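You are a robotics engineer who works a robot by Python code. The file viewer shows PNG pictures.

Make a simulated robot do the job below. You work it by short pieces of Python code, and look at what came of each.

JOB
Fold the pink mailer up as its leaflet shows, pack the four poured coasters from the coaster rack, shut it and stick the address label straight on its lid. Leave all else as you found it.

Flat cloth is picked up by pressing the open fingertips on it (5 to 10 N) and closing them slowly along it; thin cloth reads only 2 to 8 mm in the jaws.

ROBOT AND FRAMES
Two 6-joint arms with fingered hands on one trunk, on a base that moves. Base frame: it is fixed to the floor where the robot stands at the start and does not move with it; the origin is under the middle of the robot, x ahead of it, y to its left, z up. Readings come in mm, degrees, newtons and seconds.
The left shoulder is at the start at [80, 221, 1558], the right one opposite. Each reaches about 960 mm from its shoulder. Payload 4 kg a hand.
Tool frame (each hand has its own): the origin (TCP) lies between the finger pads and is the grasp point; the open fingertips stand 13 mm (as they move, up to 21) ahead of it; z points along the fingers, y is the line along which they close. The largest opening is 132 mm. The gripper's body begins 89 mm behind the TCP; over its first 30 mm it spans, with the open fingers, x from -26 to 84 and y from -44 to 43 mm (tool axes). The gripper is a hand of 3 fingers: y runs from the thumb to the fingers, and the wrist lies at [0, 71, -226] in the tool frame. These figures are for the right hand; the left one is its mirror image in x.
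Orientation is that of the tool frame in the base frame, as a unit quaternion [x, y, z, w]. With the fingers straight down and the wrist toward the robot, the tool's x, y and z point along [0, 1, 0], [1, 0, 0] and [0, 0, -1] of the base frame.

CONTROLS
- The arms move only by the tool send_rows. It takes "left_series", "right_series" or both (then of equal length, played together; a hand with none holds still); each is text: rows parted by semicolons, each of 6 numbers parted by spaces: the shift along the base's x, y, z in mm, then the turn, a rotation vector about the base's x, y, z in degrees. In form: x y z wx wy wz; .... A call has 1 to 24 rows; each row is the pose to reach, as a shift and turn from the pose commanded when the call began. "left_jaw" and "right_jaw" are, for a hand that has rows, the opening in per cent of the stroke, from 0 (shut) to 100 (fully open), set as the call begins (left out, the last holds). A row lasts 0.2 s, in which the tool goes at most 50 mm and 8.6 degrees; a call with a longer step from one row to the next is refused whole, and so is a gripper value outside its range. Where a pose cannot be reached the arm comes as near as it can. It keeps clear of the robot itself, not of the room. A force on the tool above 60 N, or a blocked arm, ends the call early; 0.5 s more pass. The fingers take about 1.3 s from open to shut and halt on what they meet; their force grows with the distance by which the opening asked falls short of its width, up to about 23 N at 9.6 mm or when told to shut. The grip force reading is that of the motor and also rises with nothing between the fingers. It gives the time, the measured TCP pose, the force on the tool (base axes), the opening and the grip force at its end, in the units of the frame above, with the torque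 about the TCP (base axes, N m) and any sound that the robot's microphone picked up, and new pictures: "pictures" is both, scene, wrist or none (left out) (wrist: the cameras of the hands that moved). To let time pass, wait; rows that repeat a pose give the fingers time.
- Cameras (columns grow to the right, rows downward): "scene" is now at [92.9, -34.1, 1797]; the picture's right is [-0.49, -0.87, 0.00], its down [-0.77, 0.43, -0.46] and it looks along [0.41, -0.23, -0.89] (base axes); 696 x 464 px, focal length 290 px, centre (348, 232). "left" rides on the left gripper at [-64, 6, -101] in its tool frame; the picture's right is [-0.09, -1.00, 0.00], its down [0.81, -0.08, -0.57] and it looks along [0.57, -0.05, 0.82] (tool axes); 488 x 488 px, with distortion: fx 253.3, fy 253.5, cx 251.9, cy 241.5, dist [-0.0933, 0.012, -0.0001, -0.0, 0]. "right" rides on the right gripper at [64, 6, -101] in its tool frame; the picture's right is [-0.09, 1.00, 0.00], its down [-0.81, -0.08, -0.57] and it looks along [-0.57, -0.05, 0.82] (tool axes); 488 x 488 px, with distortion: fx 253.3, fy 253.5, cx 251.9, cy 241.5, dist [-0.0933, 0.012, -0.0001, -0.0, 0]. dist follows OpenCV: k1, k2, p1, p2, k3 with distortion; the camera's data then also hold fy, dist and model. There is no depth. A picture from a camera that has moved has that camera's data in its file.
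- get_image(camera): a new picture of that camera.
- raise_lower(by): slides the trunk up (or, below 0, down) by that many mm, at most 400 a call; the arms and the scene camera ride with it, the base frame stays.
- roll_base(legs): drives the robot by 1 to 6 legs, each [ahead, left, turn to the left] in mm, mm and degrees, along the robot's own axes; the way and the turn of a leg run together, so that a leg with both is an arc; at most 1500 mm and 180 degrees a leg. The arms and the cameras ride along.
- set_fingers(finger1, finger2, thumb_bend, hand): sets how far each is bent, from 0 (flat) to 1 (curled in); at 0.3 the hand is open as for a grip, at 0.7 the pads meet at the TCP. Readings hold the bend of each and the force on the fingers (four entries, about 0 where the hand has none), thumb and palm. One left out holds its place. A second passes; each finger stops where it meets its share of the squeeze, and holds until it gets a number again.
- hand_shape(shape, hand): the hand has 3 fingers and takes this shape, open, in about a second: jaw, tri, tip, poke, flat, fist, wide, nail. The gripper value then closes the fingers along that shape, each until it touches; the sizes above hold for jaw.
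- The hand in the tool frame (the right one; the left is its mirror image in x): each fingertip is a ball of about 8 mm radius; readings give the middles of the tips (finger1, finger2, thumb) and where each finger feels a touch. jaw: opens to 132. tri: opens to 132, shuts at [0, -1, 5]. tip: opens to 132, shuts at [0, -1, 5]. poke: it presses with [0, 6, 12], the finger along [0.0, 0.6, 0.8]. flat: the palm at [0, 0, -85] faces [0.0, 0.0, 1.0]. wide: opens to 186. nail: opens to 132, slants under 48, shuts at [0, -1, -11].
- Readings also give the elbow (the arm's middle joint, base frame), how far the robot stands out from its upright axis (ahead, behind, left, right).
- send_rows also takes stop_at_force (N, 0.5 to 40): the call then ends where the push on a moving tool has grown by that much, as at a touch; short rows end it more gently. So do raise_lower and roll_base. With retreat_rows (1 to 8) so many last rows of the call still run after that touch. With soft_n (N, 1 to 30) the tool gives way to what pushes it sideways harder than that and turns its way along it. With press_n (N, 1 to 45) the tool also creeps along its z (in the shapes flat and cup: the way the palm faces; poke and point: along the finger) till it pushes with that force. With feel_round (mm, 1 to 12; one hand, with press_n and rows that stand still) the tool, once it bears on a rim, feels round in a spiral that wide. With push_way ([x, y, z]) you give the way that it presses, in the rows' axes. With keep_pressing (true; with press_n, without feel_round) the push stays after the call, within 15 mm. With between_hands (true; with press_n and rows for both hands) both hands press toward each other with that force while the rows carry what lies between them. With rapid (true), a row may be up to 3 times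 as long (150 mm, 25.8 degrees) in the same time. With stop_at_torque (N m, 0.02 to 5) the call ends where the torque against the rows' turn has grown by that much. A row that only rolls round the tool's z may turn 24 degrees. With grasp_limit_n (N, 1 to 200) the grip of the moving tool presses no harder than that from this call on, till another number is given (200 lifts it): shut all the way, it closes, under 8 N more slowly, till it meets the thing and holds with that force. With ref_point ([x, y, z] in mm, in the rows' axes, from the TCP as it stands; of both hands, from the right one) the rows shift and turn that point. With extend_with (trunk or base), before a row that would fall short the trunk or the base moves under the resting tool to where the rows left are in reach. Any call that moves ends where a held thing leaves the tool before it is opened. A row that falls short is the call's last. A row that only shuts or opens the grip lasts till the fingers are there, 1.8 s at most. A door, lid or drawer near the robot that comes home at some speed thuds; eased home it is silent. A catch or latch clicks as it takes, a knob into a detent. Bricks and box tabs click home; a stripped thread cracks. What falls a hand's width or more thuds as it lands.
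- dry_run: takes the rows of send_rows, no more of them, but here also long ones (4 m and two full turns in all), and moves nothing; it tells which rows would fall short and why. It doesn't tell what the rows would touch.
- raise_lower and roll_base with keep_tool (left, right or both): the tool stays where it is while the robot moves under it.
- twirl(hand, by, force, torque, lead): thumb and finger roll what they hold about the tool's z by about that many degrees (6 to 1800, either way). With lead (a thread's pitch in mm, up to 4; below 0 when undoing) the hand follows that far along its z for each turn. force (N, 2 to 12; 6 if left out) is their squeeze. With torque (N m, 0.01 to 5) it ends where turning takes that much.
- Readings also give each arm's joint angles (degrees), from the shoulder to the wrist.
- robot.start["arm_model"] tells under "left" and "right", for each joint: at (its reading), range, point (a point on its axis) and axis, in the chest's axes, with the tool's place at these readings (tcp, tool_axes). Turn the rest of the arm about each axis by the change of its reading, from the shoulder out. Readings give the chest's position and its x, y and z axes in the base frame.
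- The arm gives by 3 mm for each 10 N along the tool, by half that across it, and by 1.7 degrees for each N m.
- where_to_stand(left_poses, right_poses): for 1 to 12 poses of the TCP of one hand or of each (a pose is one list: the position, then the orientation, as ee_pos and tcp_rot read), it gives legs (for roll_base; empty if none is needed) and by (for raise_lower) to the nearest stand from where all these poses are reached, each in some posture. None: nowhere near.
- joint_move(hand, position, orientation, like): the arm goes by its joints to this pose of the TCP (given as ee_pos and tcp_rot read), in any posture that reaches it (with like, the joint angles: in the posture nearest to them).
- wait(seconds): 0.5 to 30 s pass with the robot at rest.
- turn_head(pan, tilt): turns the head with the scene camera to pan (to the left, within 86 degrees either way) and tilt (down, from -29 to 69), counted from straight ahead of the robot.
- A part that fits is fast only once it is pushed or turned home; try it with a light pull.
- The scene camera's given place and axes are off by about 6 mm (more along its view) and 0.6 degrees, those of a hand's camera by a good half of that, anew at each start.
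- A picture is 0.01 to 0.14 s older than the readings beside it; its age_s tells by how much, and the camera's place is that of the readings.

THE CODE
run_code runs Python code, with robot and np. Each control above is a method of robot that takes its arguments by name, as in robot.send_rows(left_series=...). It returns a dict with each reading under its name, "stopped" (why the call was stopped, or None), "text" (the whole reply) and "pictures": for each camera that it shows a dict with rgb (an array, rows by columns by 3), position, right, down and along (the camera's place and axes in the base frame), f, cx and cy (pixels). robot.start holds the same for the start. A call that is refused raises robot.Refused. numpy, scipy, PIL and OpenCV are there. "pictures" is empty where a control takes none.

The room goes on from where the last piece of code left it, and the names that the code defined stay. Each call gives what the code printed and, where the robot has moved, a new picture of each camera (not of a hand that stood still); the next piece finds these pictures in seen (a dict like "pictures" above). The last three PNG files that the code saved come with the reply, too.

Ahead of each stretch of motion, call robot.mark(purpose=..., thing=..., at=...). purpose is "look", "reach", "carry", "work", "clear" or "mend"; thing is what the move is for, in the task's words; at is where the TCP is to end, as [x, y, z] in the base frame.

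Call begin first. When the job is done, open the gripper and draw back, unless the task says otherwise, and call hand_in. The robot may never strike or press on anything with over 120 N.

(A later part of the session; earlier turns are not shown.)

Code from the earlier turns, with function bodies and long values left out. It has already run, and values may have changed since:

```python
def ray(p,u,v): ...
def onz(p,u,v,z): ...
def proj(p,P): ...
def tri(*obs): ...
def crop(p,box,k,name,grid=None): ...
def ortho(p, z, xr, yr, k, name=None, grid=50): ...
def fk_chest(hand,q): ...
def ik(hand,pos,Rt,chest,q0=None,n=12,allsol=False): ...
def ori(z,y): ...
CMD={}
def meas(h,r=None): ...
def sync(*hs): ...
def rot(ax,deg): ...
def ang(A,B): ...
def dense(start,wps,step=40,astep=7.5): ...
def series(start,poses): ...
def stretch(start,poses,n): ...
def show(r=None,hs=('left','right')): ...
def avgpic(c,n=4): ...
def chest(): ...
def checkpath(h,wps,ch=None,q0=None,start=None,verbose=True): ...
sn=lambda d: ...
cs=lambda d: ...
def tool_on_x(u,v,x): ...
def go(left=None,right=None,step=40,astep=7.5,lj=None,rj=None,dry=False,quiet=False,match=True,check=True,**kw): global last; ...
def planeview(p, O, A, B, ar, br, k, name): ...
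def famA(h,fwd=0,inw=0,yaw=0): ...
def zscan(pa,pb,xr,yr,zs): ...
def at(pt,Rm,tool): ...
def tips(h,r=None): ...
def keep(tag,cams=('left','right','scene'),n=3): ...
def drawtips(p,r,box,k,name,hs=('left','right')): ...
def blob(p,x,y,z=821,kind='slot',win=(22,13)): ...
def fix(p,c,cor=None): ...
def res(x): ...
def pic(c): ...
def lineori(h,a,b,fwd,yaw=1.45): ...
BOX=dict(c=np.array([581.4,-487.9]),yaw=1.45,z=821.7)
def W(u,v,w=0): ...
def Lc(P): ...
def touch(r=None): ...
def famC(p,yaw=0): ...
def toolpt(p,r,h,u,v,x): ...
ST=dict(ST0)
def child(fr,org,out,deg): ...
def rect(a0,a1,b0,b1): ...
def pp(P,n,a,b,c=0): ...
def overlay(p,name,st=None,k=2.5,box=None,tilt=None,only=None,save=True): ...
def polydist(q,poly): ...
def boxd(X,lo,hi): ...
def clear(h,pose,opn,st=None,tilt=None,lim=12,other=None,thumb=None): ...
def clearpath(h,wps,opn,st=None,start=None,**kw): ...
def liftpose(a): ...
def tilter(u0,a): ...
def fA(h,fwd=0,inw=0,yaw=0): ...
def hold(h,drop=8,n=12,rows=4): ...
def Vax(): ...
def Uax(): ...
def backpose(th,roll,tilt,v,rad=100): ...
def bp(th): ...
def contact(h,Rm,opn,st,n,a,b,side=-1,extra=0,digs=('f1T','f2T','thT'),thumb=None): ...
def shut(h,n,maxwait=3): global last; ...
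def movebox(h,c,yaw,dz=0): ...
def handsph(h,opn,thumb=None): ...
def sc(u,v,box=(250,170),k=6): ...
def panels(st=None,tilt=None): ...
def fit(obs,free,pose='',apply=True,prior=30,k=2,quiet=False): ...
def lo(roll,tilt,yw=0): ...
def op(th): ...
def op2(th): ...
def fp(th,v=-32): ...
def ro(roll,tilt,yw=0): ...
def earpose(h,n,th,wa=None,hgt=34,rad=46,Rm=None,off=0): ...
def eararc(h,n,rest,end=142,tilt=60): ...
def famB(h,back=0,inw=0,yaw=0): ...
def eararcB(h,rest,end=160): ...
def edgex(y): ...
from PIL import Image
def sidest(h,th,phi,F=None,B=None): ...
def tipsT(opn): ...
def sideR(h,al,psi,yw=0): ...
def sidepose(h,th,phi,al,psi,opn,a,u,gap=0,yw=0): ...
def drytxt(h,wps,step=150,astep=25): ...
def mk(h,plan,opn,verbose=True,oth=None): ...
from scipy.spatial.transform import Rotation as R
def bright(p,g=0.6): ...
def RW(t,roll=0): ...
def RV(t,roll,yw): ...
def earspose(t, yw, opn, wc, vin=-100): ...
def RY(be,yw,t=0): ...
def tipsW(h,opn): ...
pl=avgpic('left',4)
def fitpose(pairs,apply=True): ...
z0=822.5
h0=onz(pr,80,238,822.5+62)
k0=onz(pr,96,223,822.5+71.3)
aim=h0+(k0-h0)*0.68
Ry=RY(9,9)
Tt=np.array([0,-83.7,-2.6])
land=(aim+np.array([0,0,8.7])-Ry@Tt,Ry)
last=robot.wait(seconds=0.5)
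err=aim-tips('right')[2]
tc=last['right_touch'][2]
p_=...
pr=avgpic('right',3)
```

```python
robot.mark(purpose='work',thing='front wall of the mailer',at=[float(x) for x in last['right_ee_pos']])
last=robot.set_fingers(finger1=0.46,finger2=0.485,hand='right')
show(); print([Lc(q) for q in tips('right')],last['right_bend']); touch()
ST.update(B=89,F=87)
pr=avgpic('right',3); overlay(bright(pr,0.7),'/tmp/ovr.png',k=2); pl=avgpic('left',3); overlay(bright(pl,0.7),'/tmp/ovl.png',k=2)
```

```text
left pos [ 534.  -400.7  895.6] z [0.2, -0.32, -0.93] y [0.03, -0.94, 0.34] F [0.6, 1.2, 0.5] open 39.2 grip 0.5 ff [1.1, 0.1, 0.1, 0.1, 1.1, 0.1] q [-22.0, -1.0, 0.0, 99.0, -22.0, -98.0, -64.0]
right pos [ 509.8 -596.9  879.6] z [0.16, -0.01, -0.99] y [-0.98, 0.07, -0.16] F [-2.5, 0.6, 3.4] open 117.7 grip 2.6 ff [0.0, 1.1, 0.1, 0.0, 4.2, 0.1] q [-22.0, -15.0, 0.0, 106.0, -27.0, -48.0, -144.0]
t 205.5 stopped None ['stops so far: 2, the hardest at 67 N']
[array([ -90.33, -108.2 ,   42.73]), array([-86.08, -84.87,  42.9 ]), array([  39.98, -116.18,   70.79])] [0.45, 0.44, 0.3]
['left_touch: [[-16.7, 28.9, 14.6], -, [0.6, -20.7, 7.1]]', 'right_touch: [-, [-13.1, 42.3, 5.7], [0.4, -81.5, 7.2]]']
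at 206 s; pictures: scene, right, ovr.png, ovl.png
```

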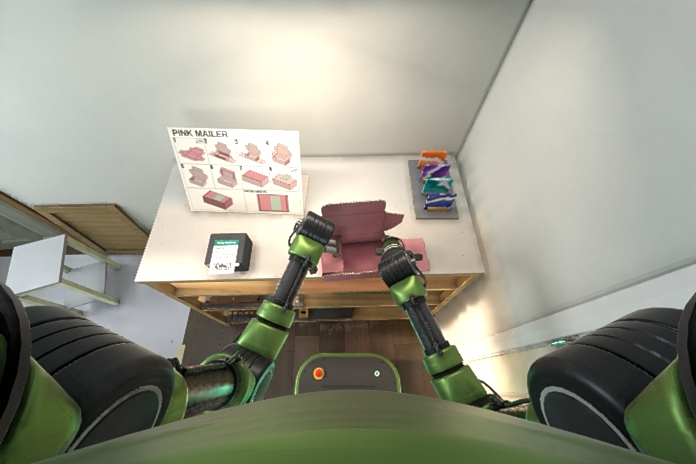

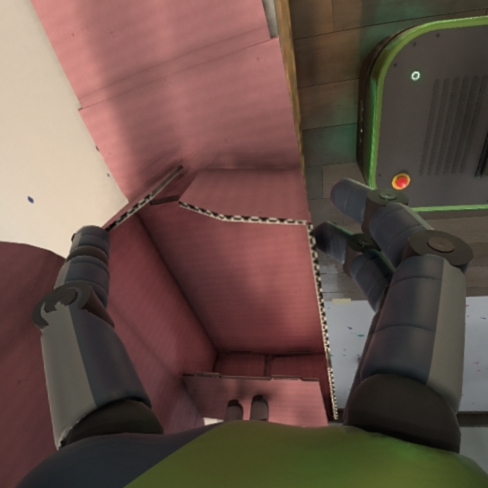

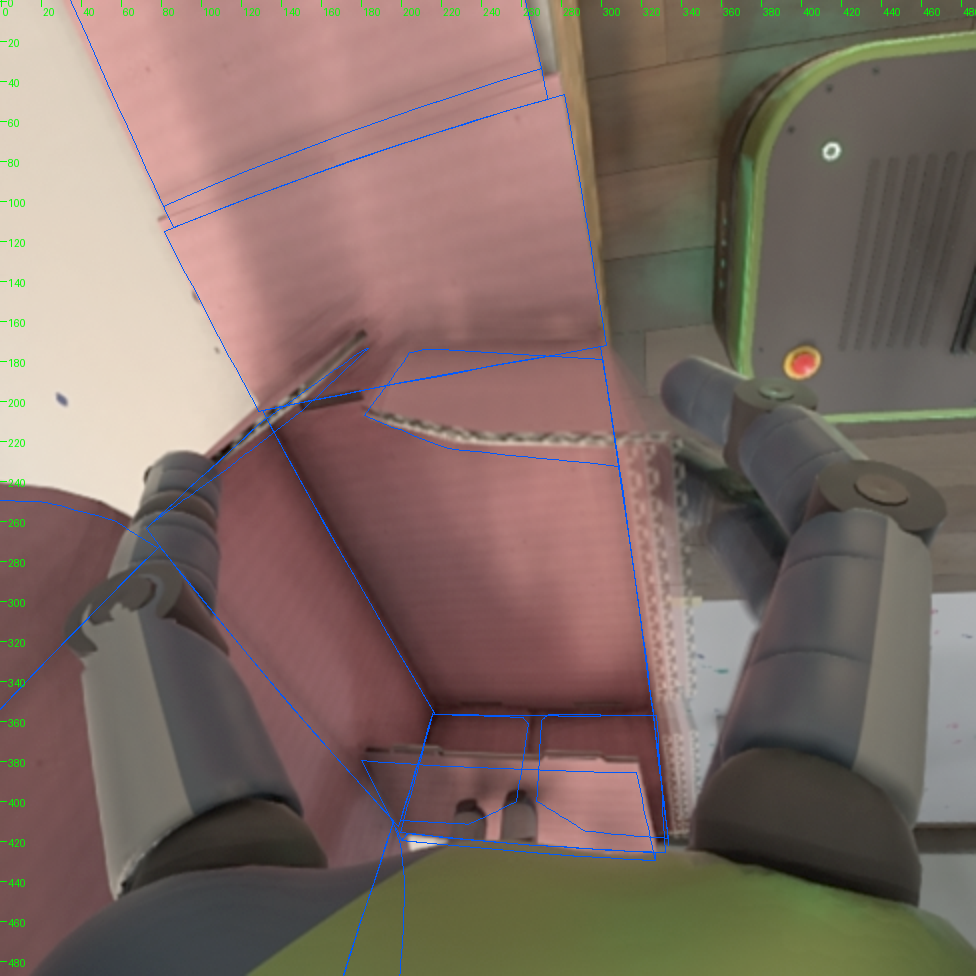

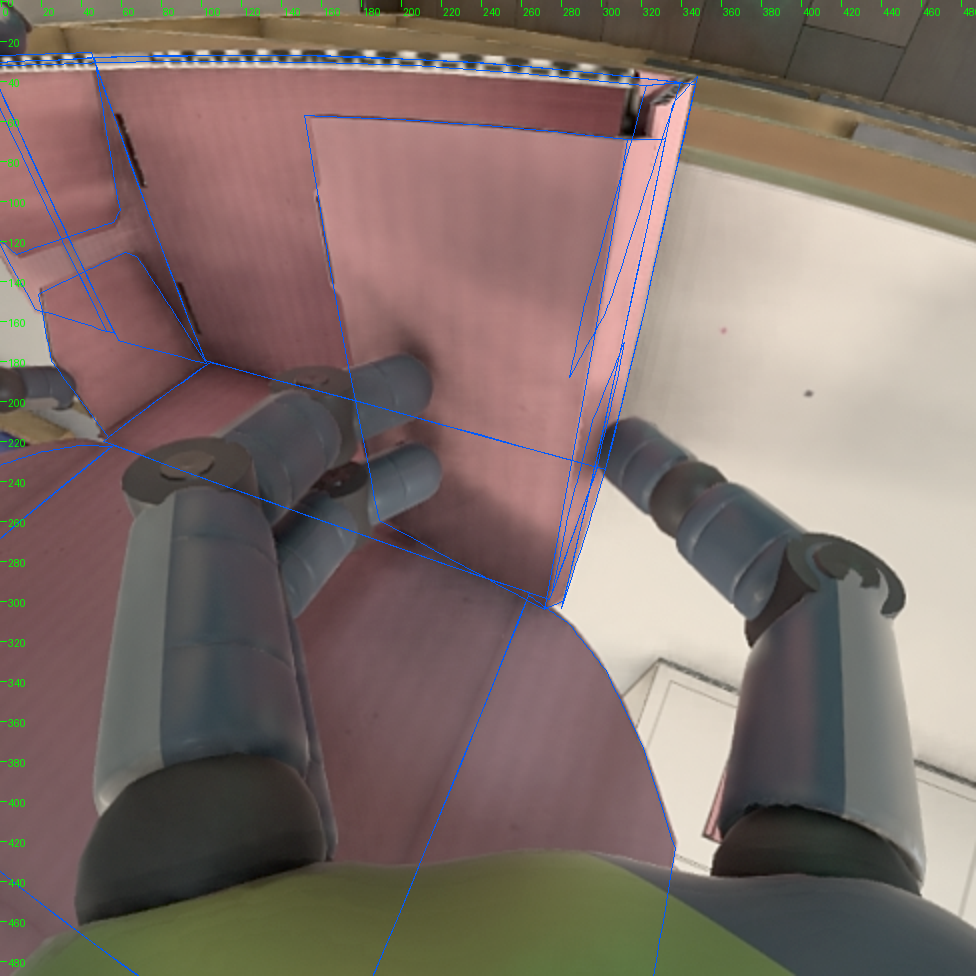

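```python
sync('left'); print([Lc(q) for q in tips('left')])
opn=39
plan3=[(90,198,161,79,37,0,0,0),(90,215,166,79,38,0,0,0),(90,229,168,79,41,0,0,0)]
w3=mk('left',plan3,opn,oth=(meas('right'),120))
robot.mark(purpose='work',thing='left inner wall of the mailer',at=[float(x) for x in w3[-1][0]])
go(left=[(a_,b_,5) for a_,b_ in w3],astep=4,stop_at_force=9)
print(CMD['left'][0],[Lc(q) for q in tips('left')],[Lc(q) for q in tips('right')]); touch(); show()
ST.update(oL=90,sL=69,iL=70,eFL=90)
pl=avgpic('left',3); pr=avgpic('right',3)
overlay(bright(pr,0.6),'/tmp/ovr.png',k=2); overlay(bright(pl,0.7),'/tmp/ovl.png',k=2)
```

```text
[array([-11.88,  60.07,  75.67]), array([11.03, 61.92, 79.78]), array([  2.18, 114.05,  59.94])]
90 198 wrist [ 489. -398. 1124.] th [ -0. 116.  56.] gap -2.4 [12. 64. 76.] [-12.  62.  72.] {'eFL': (10, 'thT'), 'eBL': (3, 'thT'), 'oL': (-3, 'thT'), 'sL': (6, 'th2'), 'iL': (0, 'f1T')}
90 215 wrist [ 491. -418. 1113.] th [ -0. 117.  48.] gap -0.6 [12. 64. 63.] [-12.  63.  59.] {'eBL': (3, 'thT'), 'oL': (-1, 'thT'), 'iL': (0, 'f1T')}
90 229 wrist [ 492. -424. 1101.] th [ -0. 120.  37.] gap 1.8 [12. 66. 51.] [-12.  65.  46.] {'eBL': (5, 'thT'), 'oL': (1, 'thT'), 'iL': (0, 'f1T')}
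left pos [ 534.1 -394.9  869.9] z [0.21, -0.19, -0.96] y [0.08, -0.97, 0.22] F [0.1, -0.5, 1.2] open 40.2 grip 0.1 ff [2.0, 0.1, 0.0, 0.1, 0.0, 0.0] q [-26.0, 1.0, 0.0, 92.0, -29.0, -99.0, -57.0]
t 208.1 stopped None ["left joints allow a turn about the tool's z of: [100.0, -40.0]", 'stops so far: 2, the hardest at 67 N']
[ 532.59 -396.79  869.71] [array([-10.12,  67.44,  46.57]), array([12.91, 67.63, 50.8 ]), array([  1.63, 121.33,  37.44])] [array([ -88.56, -109.58,   43.04]), array([-76.8 , -86.92,  44.65]), array([  39.74, -116.56,   70.42])]
['left_touch: [[-11.5, 21.8, 8.5], -, -]', 'right_touch: [-, [-13.3, 33.2, 6.2], [0.4, -81.4, 7.1]]']
left pos [ 534.1 -394.9  869.9] z [0.21, -0.19, -0.96] y [0.08, -0.97, 0.22] F [0.1, -0.5, 1.2] open 40.2 grip 0.1 ff [2.0, 0.1, 0.0, 0.1, 0.0, 0.0] q [-26.0, 1.0, 0.0, 92.0, -29.0, -99.0, -57.0]
right pos [ 509.4 -597.   878.7] z [0.16, -0.01, -0.99] y [-0.98, 0.07, -0.16] F [-2.7, 0.1, 4.0] open 116.5 grip 2.5 ff [0.0, 1.6, 0.0, 0.0, 4.5, 0.0] q [-22.0, -15.0, 0.0, 106.0, -26.0, -48.0, -144.0]
t 208.1 stopped None ["left joints allow a turn about the tool's z of: [100.0, -40.0]", 'stops so far: 2, the hardest at 67 N']
at 208 s; pictures: scene, left, ovr.png, ovl.png
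```

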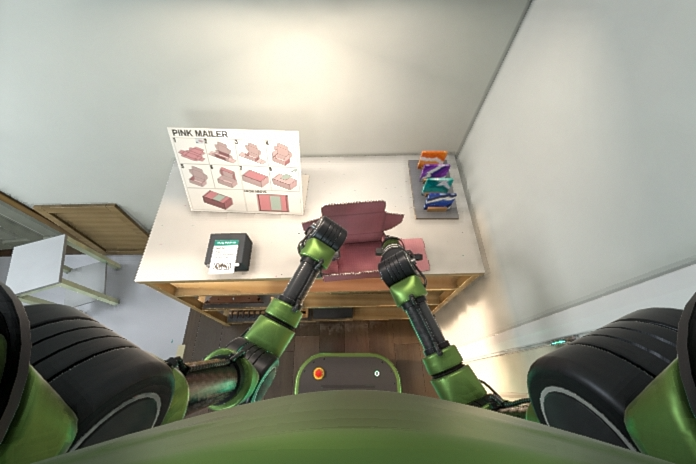

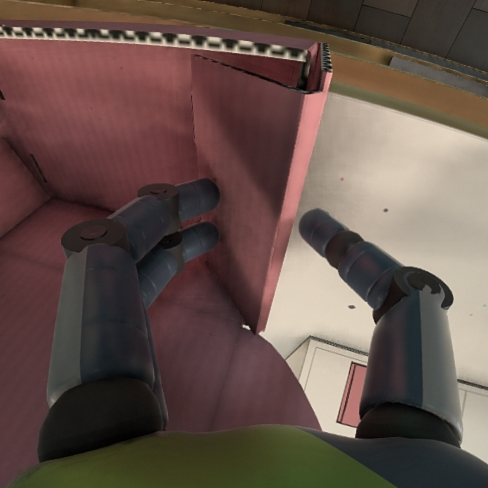

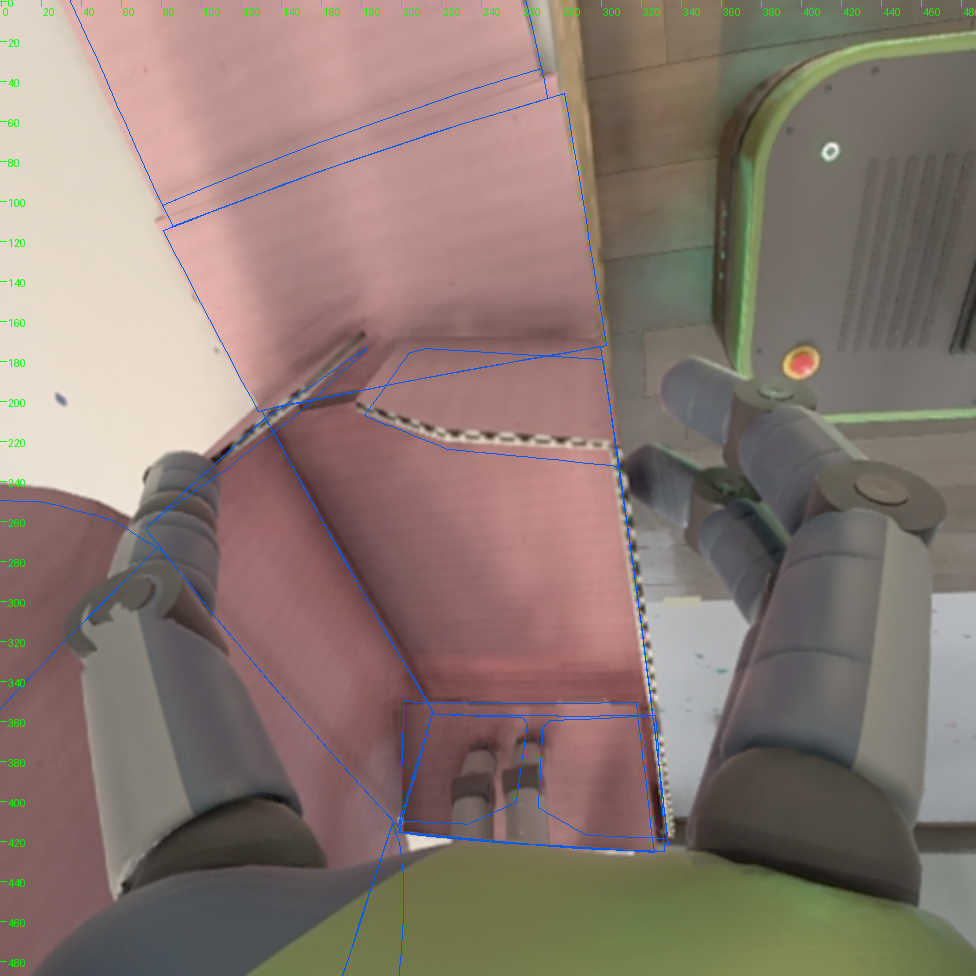

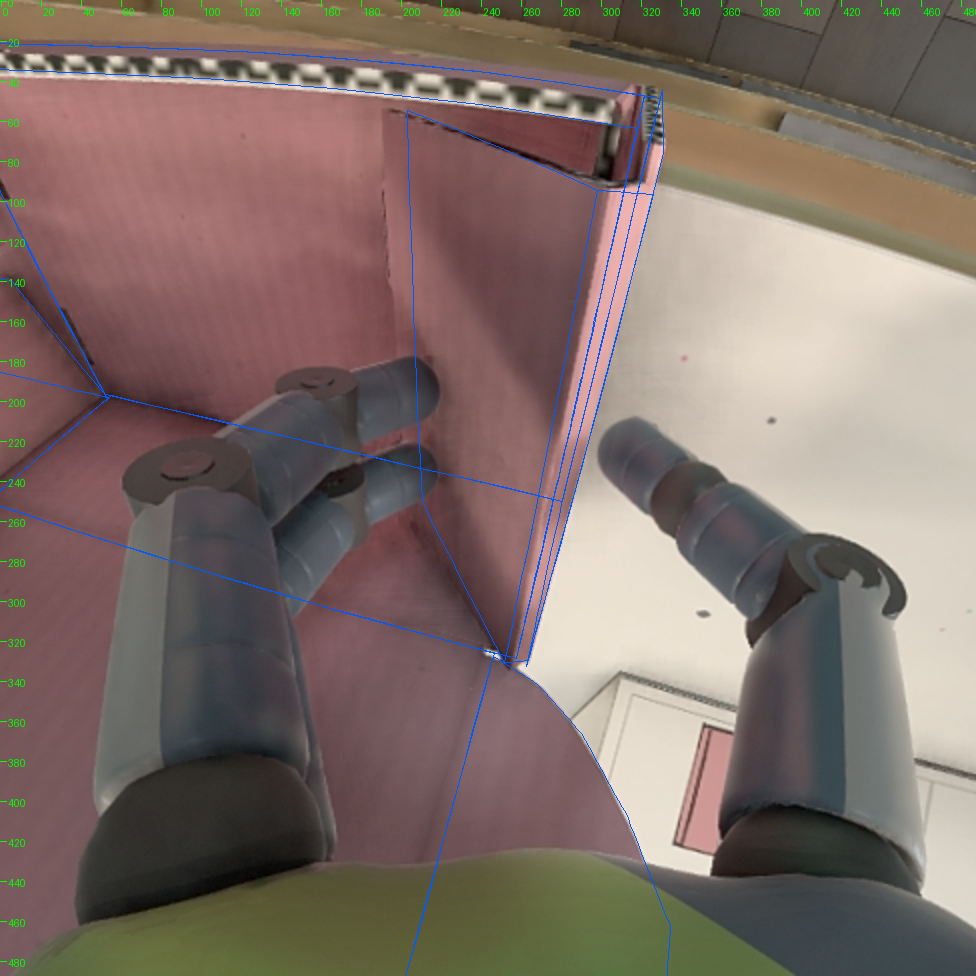

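```python
Rf=sideR('left',174,80); R0=CMD['left'][1]; p0=CMD['left'][0]
pf=W(1,103,25)-Rf@np.array([0,0,4.5])
print(Lc(p0),Lc(pf))
from scipy.spatial.transform import Slerp
sl=Slerp([0,1],R.from_matrix([R0,Rf]))
pts=[(p0+(pf-p0)*s_,sl(s_).as_matrix()) for s_ in (0.22,0.44,0.66,0.85,1,1,1,1)]
robot.mark(purpose='work',thing='left inner wall of the mailer',at=[float(x) for x in pf])
try:
    go(left=pts,lj=2,grasp_limit_n=7.5)
except RuntimeError as e: print(e)
print(last['text'][-400:])
print([Lc(q) for q in tips('left')],[Lc(q) for q in tips('right')]); touch(); show()
ST.update(oL=90,sL=90,iL=90)
pl=avgpic('left',3); pr=avgpic('right',3)
overlay(bright(pr,0.6),'/tmp/ovr.png',k=2); overlay(bright(pl,0.7),'/tmp/ovl.png',k=2)
```

```text
[-0.86 93.2  47.21] [  0.22 103.46  29.41]
left pos [ 532.1 -383.7  852. ] z [0.18, -0.09, -0.98] y [0.08, -0.99, 0.11] F [1.5, -0.9, -0.7] open 22.4 grip 7.7 ff [1.7, 2.0, 0.1, 0.0, 2.4, 0.0] q [-27.0, 3.0, 0.0, 86.0, -33.0, -100.0, -57.0]
t 210.9 stopped None ["left joints allow a turn about the tool's z of: [110.0, -40.0]", 'stops so far: 2, the hardest at 67 N']
.1, -715.7, 1122.0]
left joints allow a turn about the tool's z of: [110.0, -40.0]
trunk travel left (down, up): [-747.0, 93.0]
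robot x, y, heading: [60.5, -469.9, -0.1]
stands out: [543.0, 290.0, 317.0, 315.0]
chest position: [62.9, -471.3, 1495.2]
chest axes: [[1.0, -0.0023, -0.0011], [0.0023, 1.0, 0.0004], [0.0011, -0.0004, 1.0]]
head pan, tilt: [-0.1, 61.9]
stops so far: 2, the hardest at 67 N
[array([-11.38,  81.86,  24.94]), array([12.39, 81.52, 30.15]), array([  0.14, 114.6 ,  26.34])] [array([ -88.3 , -109.79,   43.09]), array([-75.99, -87.22,  45.11]), array([  40.04, -116.79,   70.3 ])]
['left_touch: [[-11.4, 18.3, 5.2], [11.4, 17.5, 5.5], [0.5, -0.9, 3.1]]', 'right_touch: [-, [-13.3, 33.4, 6.2], [-0.3, -81.9, 7.2]]']
left pos [ 532.1 -383.7  852. ] z [0.18, -0.09, -0.98] y [0.08, -0.99, 0.11] F [1.5, -0.9, -0.7] open 22.4 grip 7.7 ff [1.7, 2.0, 0.1, 0.0, 2.4, 0.0] q [-27.0, 3.0, 0.0, 86.0, -33.0, -100.0, -57.0]
right pos [ 509.7 -597.2  878.7] z [0.16, -0.01, -0.99] y [-0.98, 0.07, -0.16] F [-1.8, -1.4, 3.7] open 116.5 grip 3.3 ff [0.0, 1.4, 0.0, 0.1, 4.2, 0.1] q [-22.0, -15.0, 0.0, 106.0, -26.0, -48.0, -144.0]
t 210.9 stopped None ["left joints allow a turn about the tool's z of: [110.0, -40.0]", 'stops so far: 2, the hardest at 67 N']
at 211 s; pictures: scene, left, ovr.png, ovl.png
```

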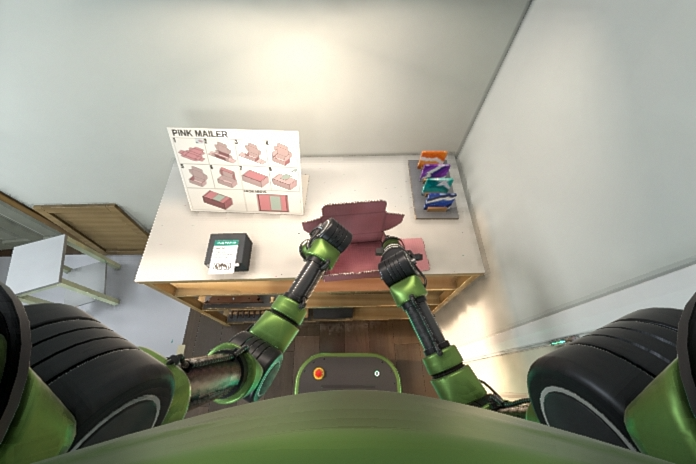

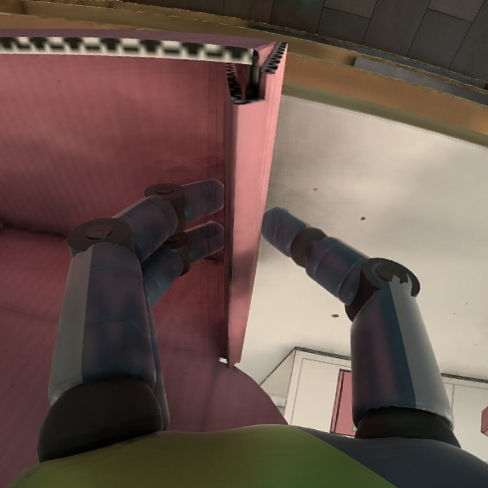

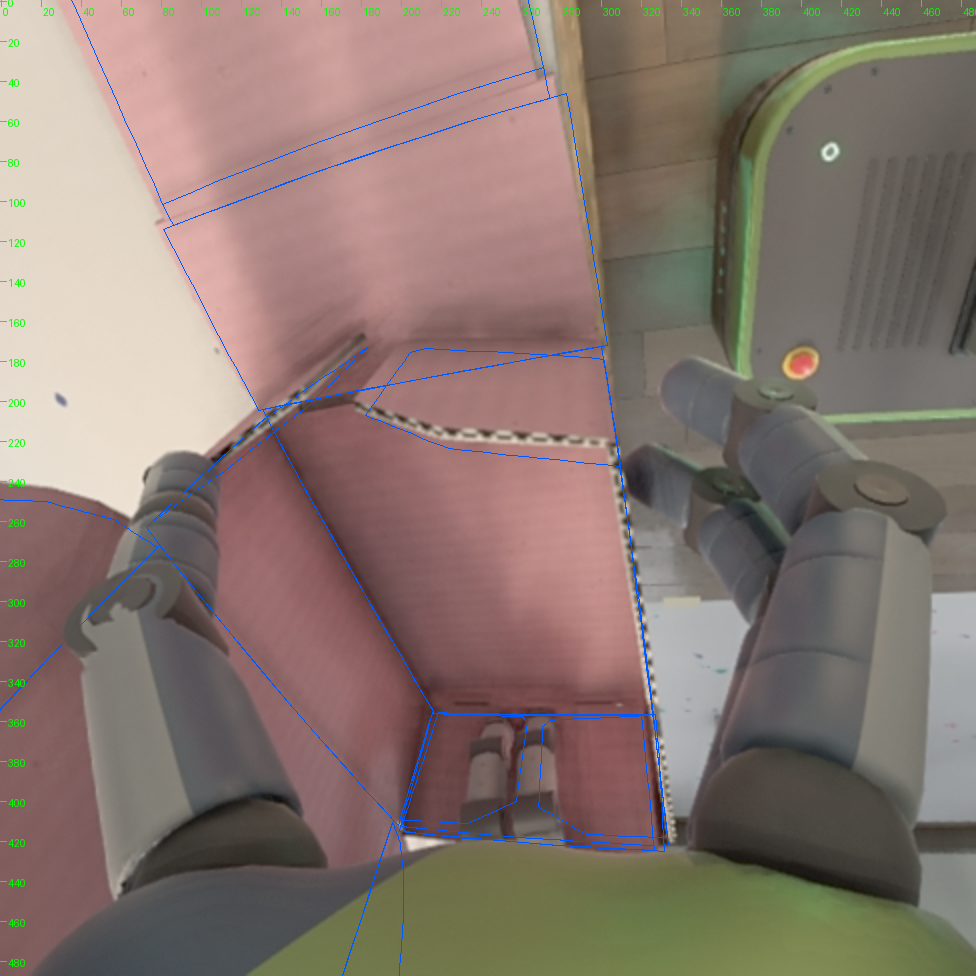

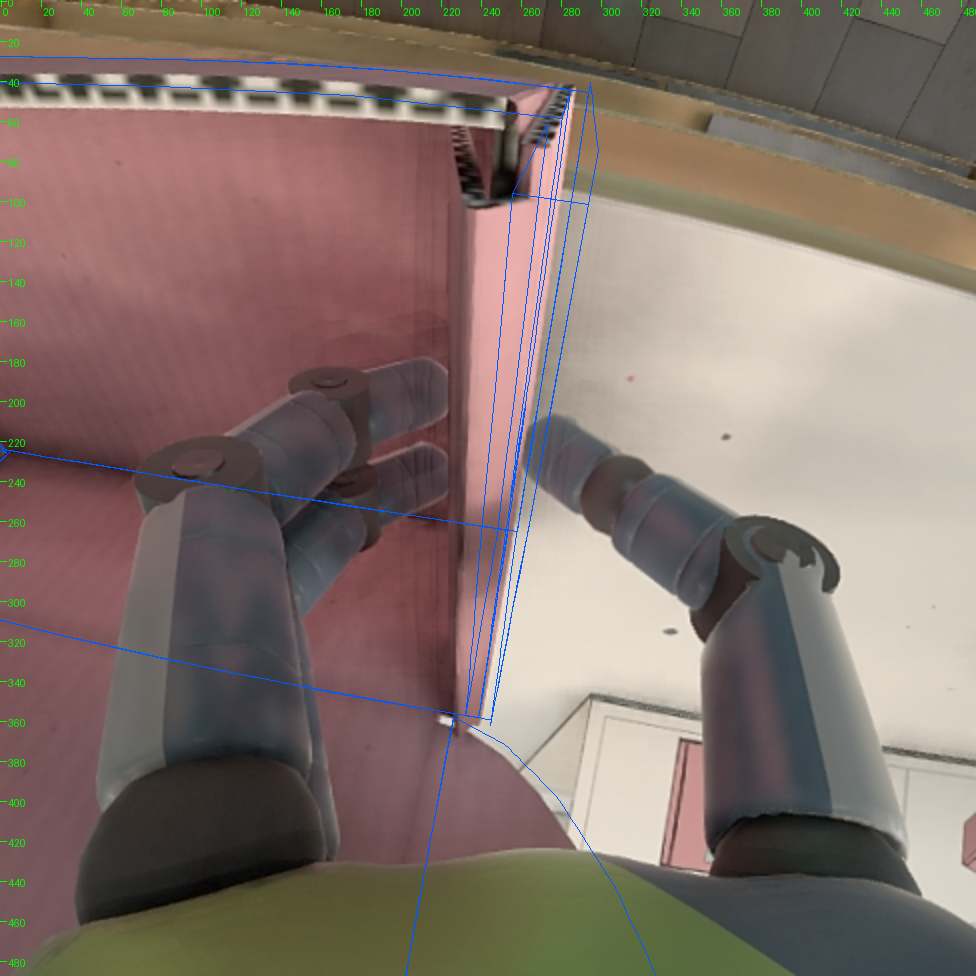

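```python
p0,R0=CMD['left']
robot.mark(purpose='work',thing='left inner wall of the mailer',at=[float(x) for x in p0+Vax()*2])
go(left=[(p0+Vax()*2,R0),(p0+Vax()*2,R0),(p0+Vax()*2,R0),(p0+Vax()*2,R0)],lj=0,grasp_limit_n=200)
print([l for l in last['text'].split('\n') if 'sound' in l or 'click' in l or 'hear' in l], [k for k in last if 'sound' in k])
print([Lc(q) for q in tips('left')],[Lc(q) for q in tips('right')]); touch(); show()
pl=avgpic('left',3); pr=avgpic('right',5)
crop(bright(pr,0.5),(190,330,350,430),7,'/tmp/b.png',grid=10); overlay(bright(pl,0.7),'/tmp/ovl.png',k=2)
```

```text
left pos [ 532.5 -383.1  852.9] z [0.18, -0.09, -0.98] y [0.08, -0.99, 0.11] F [0.1, 1.1, -0.4] open 17.1 grip 23.1 ff [7.9, 8.2, 0.1, 0.0, 16.8, 0.0] q [-27.0, 3.0, 0.0, 87.0, -34.0, -100.0, -57.0]
t 211.9 stopped None ["left joints allow a turn about the tool's z of: [110.0, -40.0]", 'stops so far: 2, the hardest at 67 N']
[] []
[array([-11.13,  86.43,  26.6 ]), array([12.82, 86.67, 30.66]), array([  0.1 , 110.62,  29.98])] [array([ -88.48, -109.91,   43.09]), array([-76.24, -87.3 ,  45.11]), array([  39.87, -116.55,   70.3 ])]
['left_touch: [[-12.0, 14.6, 4.2], [11.2, 13.4, 3.6], [0.6, 1.5, 1.2]]', 'right_touch: [-, [-13.0, 32.8, 4.3], [-0.3, -83.0, 7.4]]']
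left pos [ 532.5 -383.1  852.9] z [0.18, -0.09, -0.98] y [0.08, -0.99, 0.11] F [0.1, 1.1, -0.4] open 17.1 grip 23.1 ff [7.9, 8.2, 0.1, 0.0, 16.8, 0.0] q [-27.0, 3.0, 0.0, 87.0, -34.0, -100.0, -57.0]
right pos [ 509.5 -597.2  878.7] z [0.16, -0.01, -0.99] y [-0.98, 0.07, -0.16] F [-1.6, -0.7, 4.1] open 116.6 grip 2.6 ff [0.0, 1.5, 0.1, 0.1, 4.0, 0.0] q [-22.0, -15.0, 0.0, 106.0, -26.0, -48.0, -144.0]
t 211.9 stopped None ["left joints allow a turn about the tool's z of: [110.0, -40.0]", 'stops so far: 2, the hardest at 67 N']
at 212 s; pictures: scene, left, b.png, ovl.png
```

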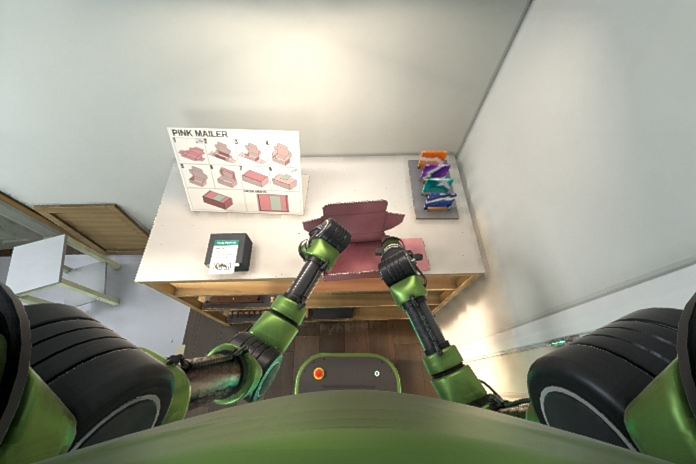

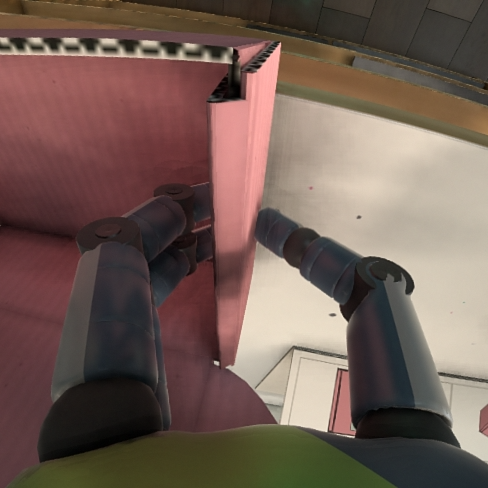

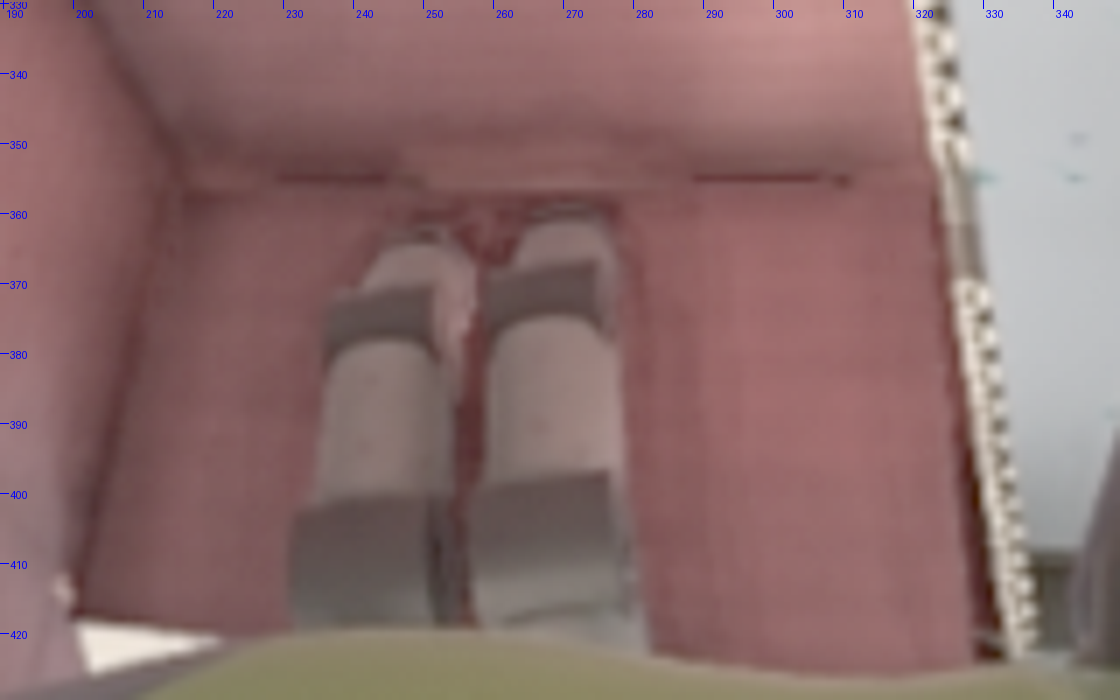

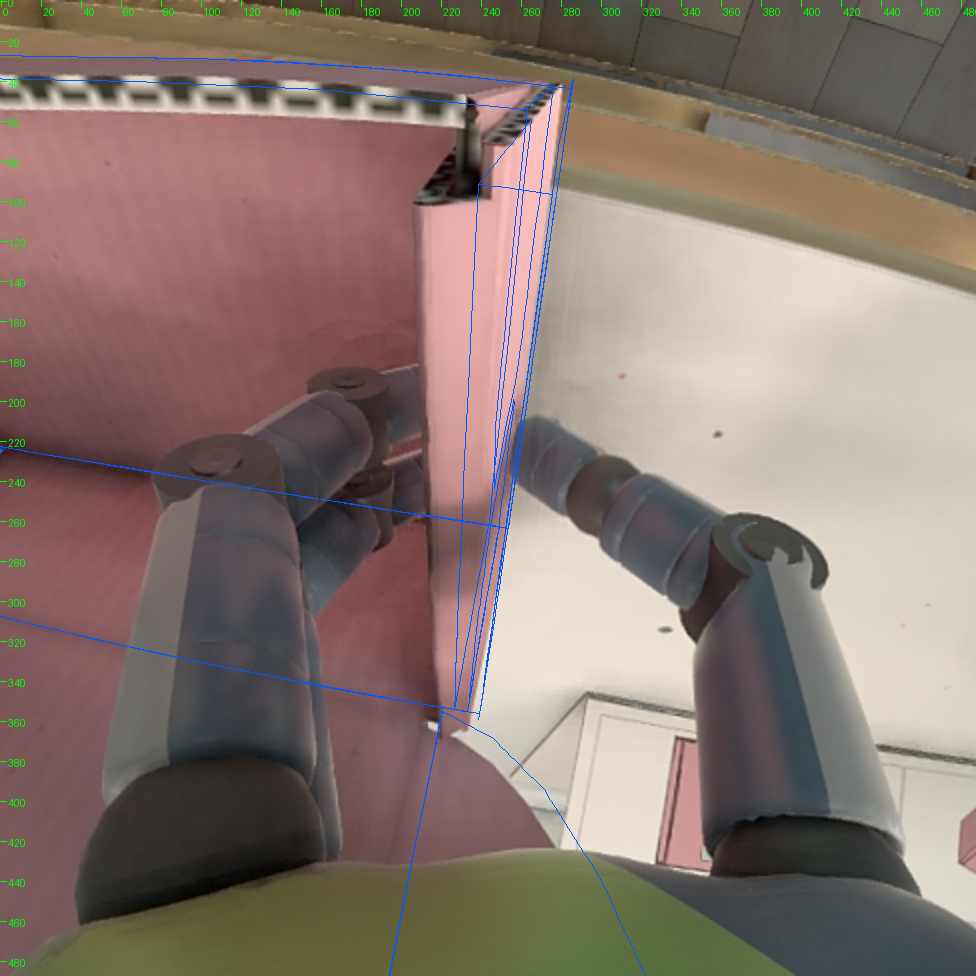

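```python
print(last['text'])
pr=avgpic('right',12)
def enh(p,box,k,name):
    a=p['rgb'][box[1]:box[3],box[0]:box[2]].astype(float); lo_,hi_=np.percentile(a[...,0],[0.5,99]); 
    a=np.clip((a-lo_*0.6)/(hi_-lo_*0.6),0,1)*255
    Image.fromarray(a.astype(np.uint8)).resize((a.shape[1]*k,a.shape[0]*k),Image.BICUBIC).save(name)
enh(pr,(205,340,325,375),10,'/tmp/b.png')
print(proj(pr,np.array([W(47,102,0),W(20,102,0),W(-22,102,0),W(-49,102,0),W(0,97,0),W(0,97,3)])))
```

```text
clock: 211.9
left_ee_pos: [532.5, -383.1, 852.9]
left_tcp_rot: [0.994, 0.047, 0.088, 0.049]
left_force: [0.1, 1.1, -0.4]
left_mean force: [1.0, 0.07, -0.32]
left_moment: [0.01, 0.02, 0.02]
left_opening: 17.1
left_grip_force: 23.1
left_shape: jaw
left_bend: [0.63, 0.63, 0.78]
left_finger forces: [7.9, 8.2, 0.1, 0.0, 16.8, 0.0]
left_fingertips: [[-12.2, 19.9, 3.9], [12.1, 20.1, 4.0], [-0.1, -3.8, 0.0]]
left_touch: [[-12.0, 14.6, 4.2], [11.2, 13.4, 3.6], [0.6, 1.5, 1.2]]
left_joint angles: [-26.8, 2.8, 0.0, 86.7, -33.5, -100.2, -57.0]
left_elbow: [192.6, -278.9, 1122.2]
right_ee_pos: [509.5, -597.2, 878.7]
right_tcp_rot: [-0.681, 0.728, -0.059, 0.055]
right_force: [-1.6, -0.7, 4.1]
right_mean force: [-1.21, -1.39, 3.89]
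right_moment: [-0.02, -0.34, 0.04]
right_opening: 116.6
right_grip_force: 2.6
right_shape: fingers
right_bend: [0.46, 0.51, 0.3]
right_finger forces: [0.0, 1.5, 0.1, 0.1, 4.0, 0.0]
right_fingertips: [[12.5, 47.8, 5.5], [-11.7, 38.9, 4.9], [-0.3, -82.8, -0.8]]
right_touch: [-, [-13.0, 32.8, 4.3], [-0.3, -83.0, 7.4]]
right_joint angles: [-21.8, -15.1, 0.0, 106.0, -26.3, -47.8, -144.3]
right_elbow: [81.1, -714.8, 1123.8]
left joints allow a turn about the tool's z of: [110.0, -40.0]
trunk travel left (down, up): [-747.0, 93.0]
robot x, y, heading: [60.5, -469.9, -0.1]
stands out: [543.0, 290.0, 317.0, 314.0]
chest position: [62.8, -471.1, 1495.2]
chest axes: [[1.0, -0.0022, -0.0011], [0.0022, 1.0, 0.0002], [0.0011, -0.0002, 1.0]]
head pan, tilt: [-0.1, 61.9]
stops so far: 2, the hardest at 67 N
[[229.74 354.19]
 [250.9  354.48]
 [285.87 354.64]
 [309.64 354.52]
 [266.36 352.28]
 [266.06 354.63]]
at 212 s; pictures: b.png
```

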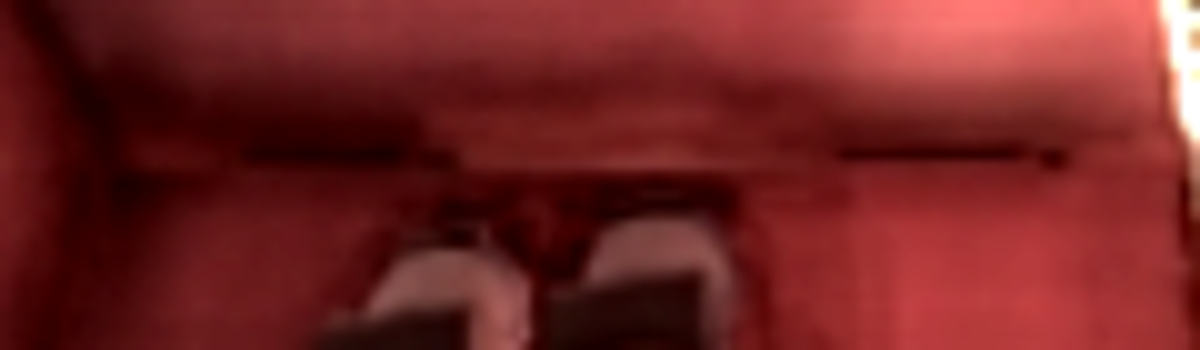

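```python
def sounds(r=None):
    r=r or last
    return [l for l in r['text'].split('\n') if any(w_ in l.lower() for w_ in ('sound','click','heard','micro','thud'))]
p0,R0=CMD['left']
tg=p0+np.array([0,0,-10.])+Vax()*1.5
robot.mark(purpose='work',thing='tabs of the left inner wall',at=[float(x) for x in tg])
go(left=[(tg,R0,2.5)],stop_at_force=22)
print(sounds()); print([Lc(q) for q in tips('left')],[Lc(q) for q in tips('right')]); touch(); show()
pl=avgpic('left',3); pr=avgpic('right',10)
enh(pr,(205,340,325,375),10,'/tmp/b.png'); crop(bright(pl,0.7),(170,20,310,130),7,'/tmp/a.png',grid=10)
```

```text
left pos [ 532.5 -380.4  846.5] z [0.18, -0.09, -0.98] y [0.09, -0.99, 0.11] F [-0.2, -0.2, 6.0] open 16.8 grip 22.8 ff [8.6, 8.6, 0.0, 0.1, 17.5, 0.1] q [-26.0, 3.0, 0.0, 86.0, -33.0, -99.0, -57.0]
t 213.2 stopped None ["left joints allow a turn about the tool's z of: [100.0, -50.0]", 'stops so far: 2, the hardest at 67 N']
[]
[array([-10.75,  90.27,  19.92]), array([12.12, 91.04, 23.79]), array([ -0.39, 111.83,  23.82])] [array([ -88.54, -109.41,   43.09]), array([-76.3 , -86.79,  45.11]), array([  39.82, -116.04,   70.3 ])]
['left_touch: [[-11.8, 13.8, 2.3], [10.9, 14.0, 4.3], [0.0, 2.6, 1.3]]', 'right_touch: [-, [-13.1, 32.2, 6.9], [0.5, -82.1, 6.6]]']
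left pos [ 532.5 -380.4  846.5] z [0.18, -0.09, -0.98] y [0.09, -0.99, 0.11] F [-0.2, -0.2, 6.0] open 16.8 grip 22.8 ff [8.6, 8.6, 0.0, 0.1, 17.5, 0.1] q [-26.0, 3.0, 0.0, 86.0, -33.0, -99.0, -57.0]
right pos [ 509.4 -596.7  878.7] z [0.16, -0.01, -0.99] y [-0.98, 0.07, -0.16] F [-1.0, 0.8, 2.7] open 116.7 grip 2.7 ff [0.1, 1.3, 0.0, 0.0, 3.7, 0.0] q [-22.0, -15.0, 0.0, 106.0, -26.0, -48.0, -144.0]
t 213.2 stopped None ["left joints allow a turn about the tool's z of: [100.0, -50.0]", 'stops so far: 2, the hardest at 67 N']
at 213 s; pictures: scene, left, b.png, a.png
```

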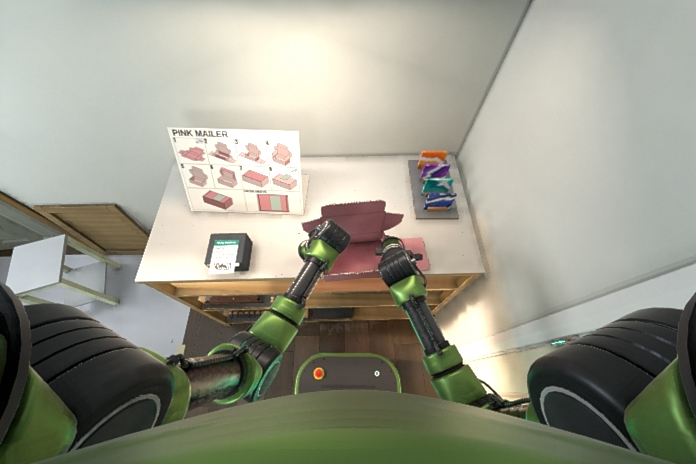

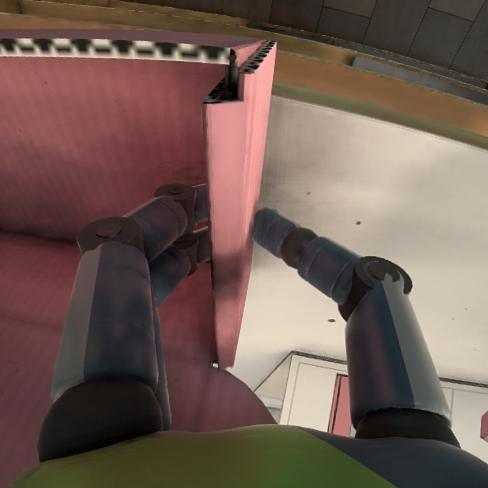

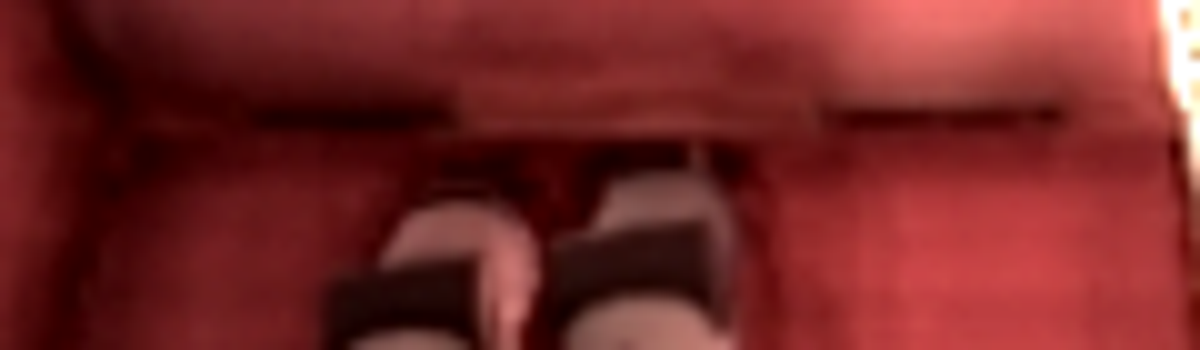

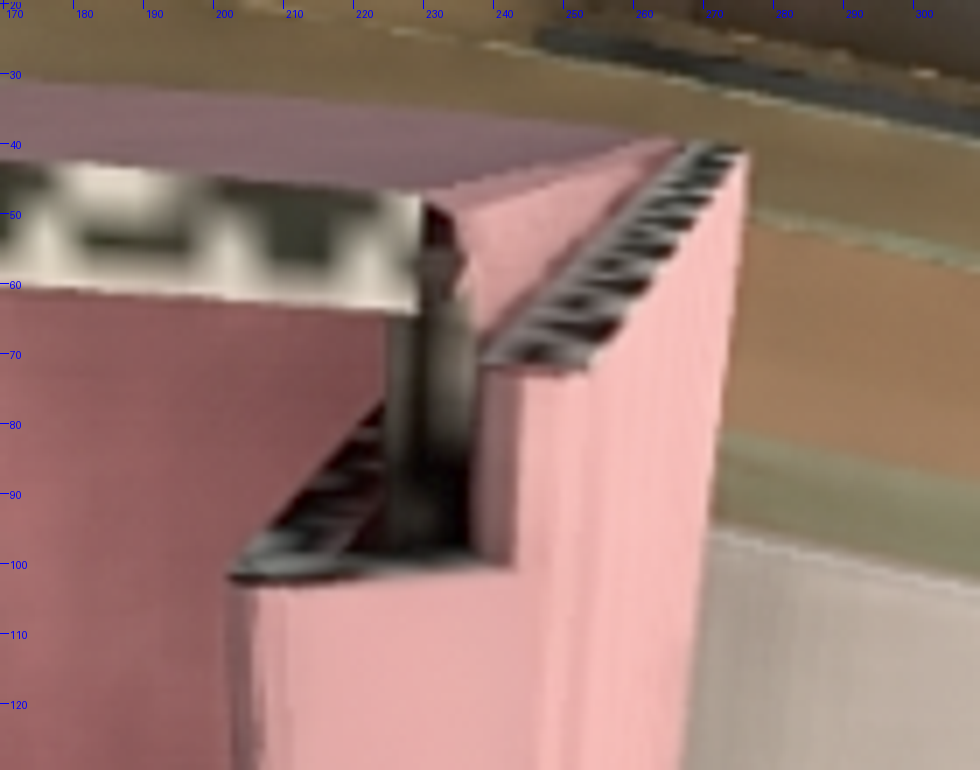

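```python
def onu(p,x,y,u):
    o=Lc(p['position']); d=Lc(p['position']+100*np.ravel(ray(p,x,y)))-o
    return o+d*(u-o[0])/d[0]
print('cam',Lc(pl['position']))
for nm,xy,u_ in [('outer top in',(238.5,71),-68),('outer top out',(253,72),-68),('outer bot in',(267,40),-68),('outer bot out',(276,41),-68),('strip inner corner',(202,101.5),-63.5),('strip outer',(242.5,100.3),-63.5),('inner edge face',(223.5,77.5),-62.5),('inner edge back',(217,99),-63.5),('F top end in',(229,64),-64.8),('F top end out',(229.5,47.5),-67.8)]:
    print(nm,[onu(pl,*xy,u_+d_).round(1) for d_ in (-2,0,2)])
pl=avgpic('left',10)
crop(bright(pl,0.7),(190,55,265,115),14,'/tmp/a.png',grid=10)
crop(bright(pl,0.7),(195,325,255,385),14,'/tmp/c.png',grid=10)
```

```text
cam [-76.55 110.82 114.95]
Traceback (most recent call last):
  File "code124", line 7, in <module>
    print(nm,[onu(pl,*xy,u_+d_).round(1) for d_ in (-2,0,2)])
              ~~~^^^^^^^^^^^^^^
  File "code124", line 3, in onu
    o=Lc(p['position']); d=Lc(p['position']+100*np.ravel(ray(p,x,y)))-o
                              ~~~~~~~~~~~~~^~~~~~~~~~~~~~~~~~~~~~~~~
ValueError: operands could not be broadcast together with shapes (3,) (6,)
at 213 s; pictures: none, as the robot has not moved
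```

```python
for nm,xy,ws in [('outer top in',(238.5,71),(64,68,72)),('outer top out',(253,72),(64,68,72)),('outer bot in',(267,40),(-2,0,2)),('outer bot out',(276,41),(-2,0,2)),('strip inner corner',(202,101.5),(64,68,72)),('strip outer',(242.5,100.3),(64,68,72)),('inner edge face',(223.5,77.5),(30,40,50)),('F top end in',(229,64),(62,66,70)),('F top end out',(229.5,47.5),(62,66,70))]:
    print(nm,[Lc(onz(pl,*xy,822.5+w_)).round(1) for w_ in ws])
pl=avgpic('left',10)
crop(bright(pl,0.7),(190,55,265,115),14,'/tmp/a.png',grid=10)
crop(bright(pl,0.7),(195,325,255,385),14,'/tmp/c.png',grid=10)
```

```text
outer top in [array([-67.4, 102.9,  64. ]), array([-68.1, 103.5,  68. ]), array([-68.9, 104.1,  72. ])]
outer top out [array([-67.5, 105.5,  64. ]), array([-68.3, 105.9,  68. ]), array([-69. , 106.3,  72. ])]
outer bot in [array([-67.4, 102.8,  -2. ]), array([-67.6, 102.9,   0. ]), array([-67.7, 103.1,   2. ])]
outer bot out [array([-67.5, 106.2,  -2. ]), array([-67.6, 106.3,   0. ]), array([-67.8, 106.4,   2. ])]
strip inner corner [array([-61.5,  96.1,  64. ]), array([-62.7,  97.2,  68. ]), array([-63.9,  98.4,  72. ])]
strip outer [array([-62.6, 103.9,  64. ]), array([-63.7, 104.5,  68. ]), array([-64.8, 105. ,  72. ])]
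inner edge face [array([-59.1,  93.1,  30. ]), array([-61.2,  95.2,  40. ]), array([-63.2,  97.3,  50. ])]
F top end in [array([-68. , 100.8,  62. ]), array([-68.7, 101.5,  66. ]), array([-69.3, 102.3,  70. ])]
F top end out [array([-70.7, 100.7,  62. ]), array([-71.1, 101.5,  66. ]), array([-71.6, 102.3,  70. ])]
at 213 s; pictures: a.png, c.png
```

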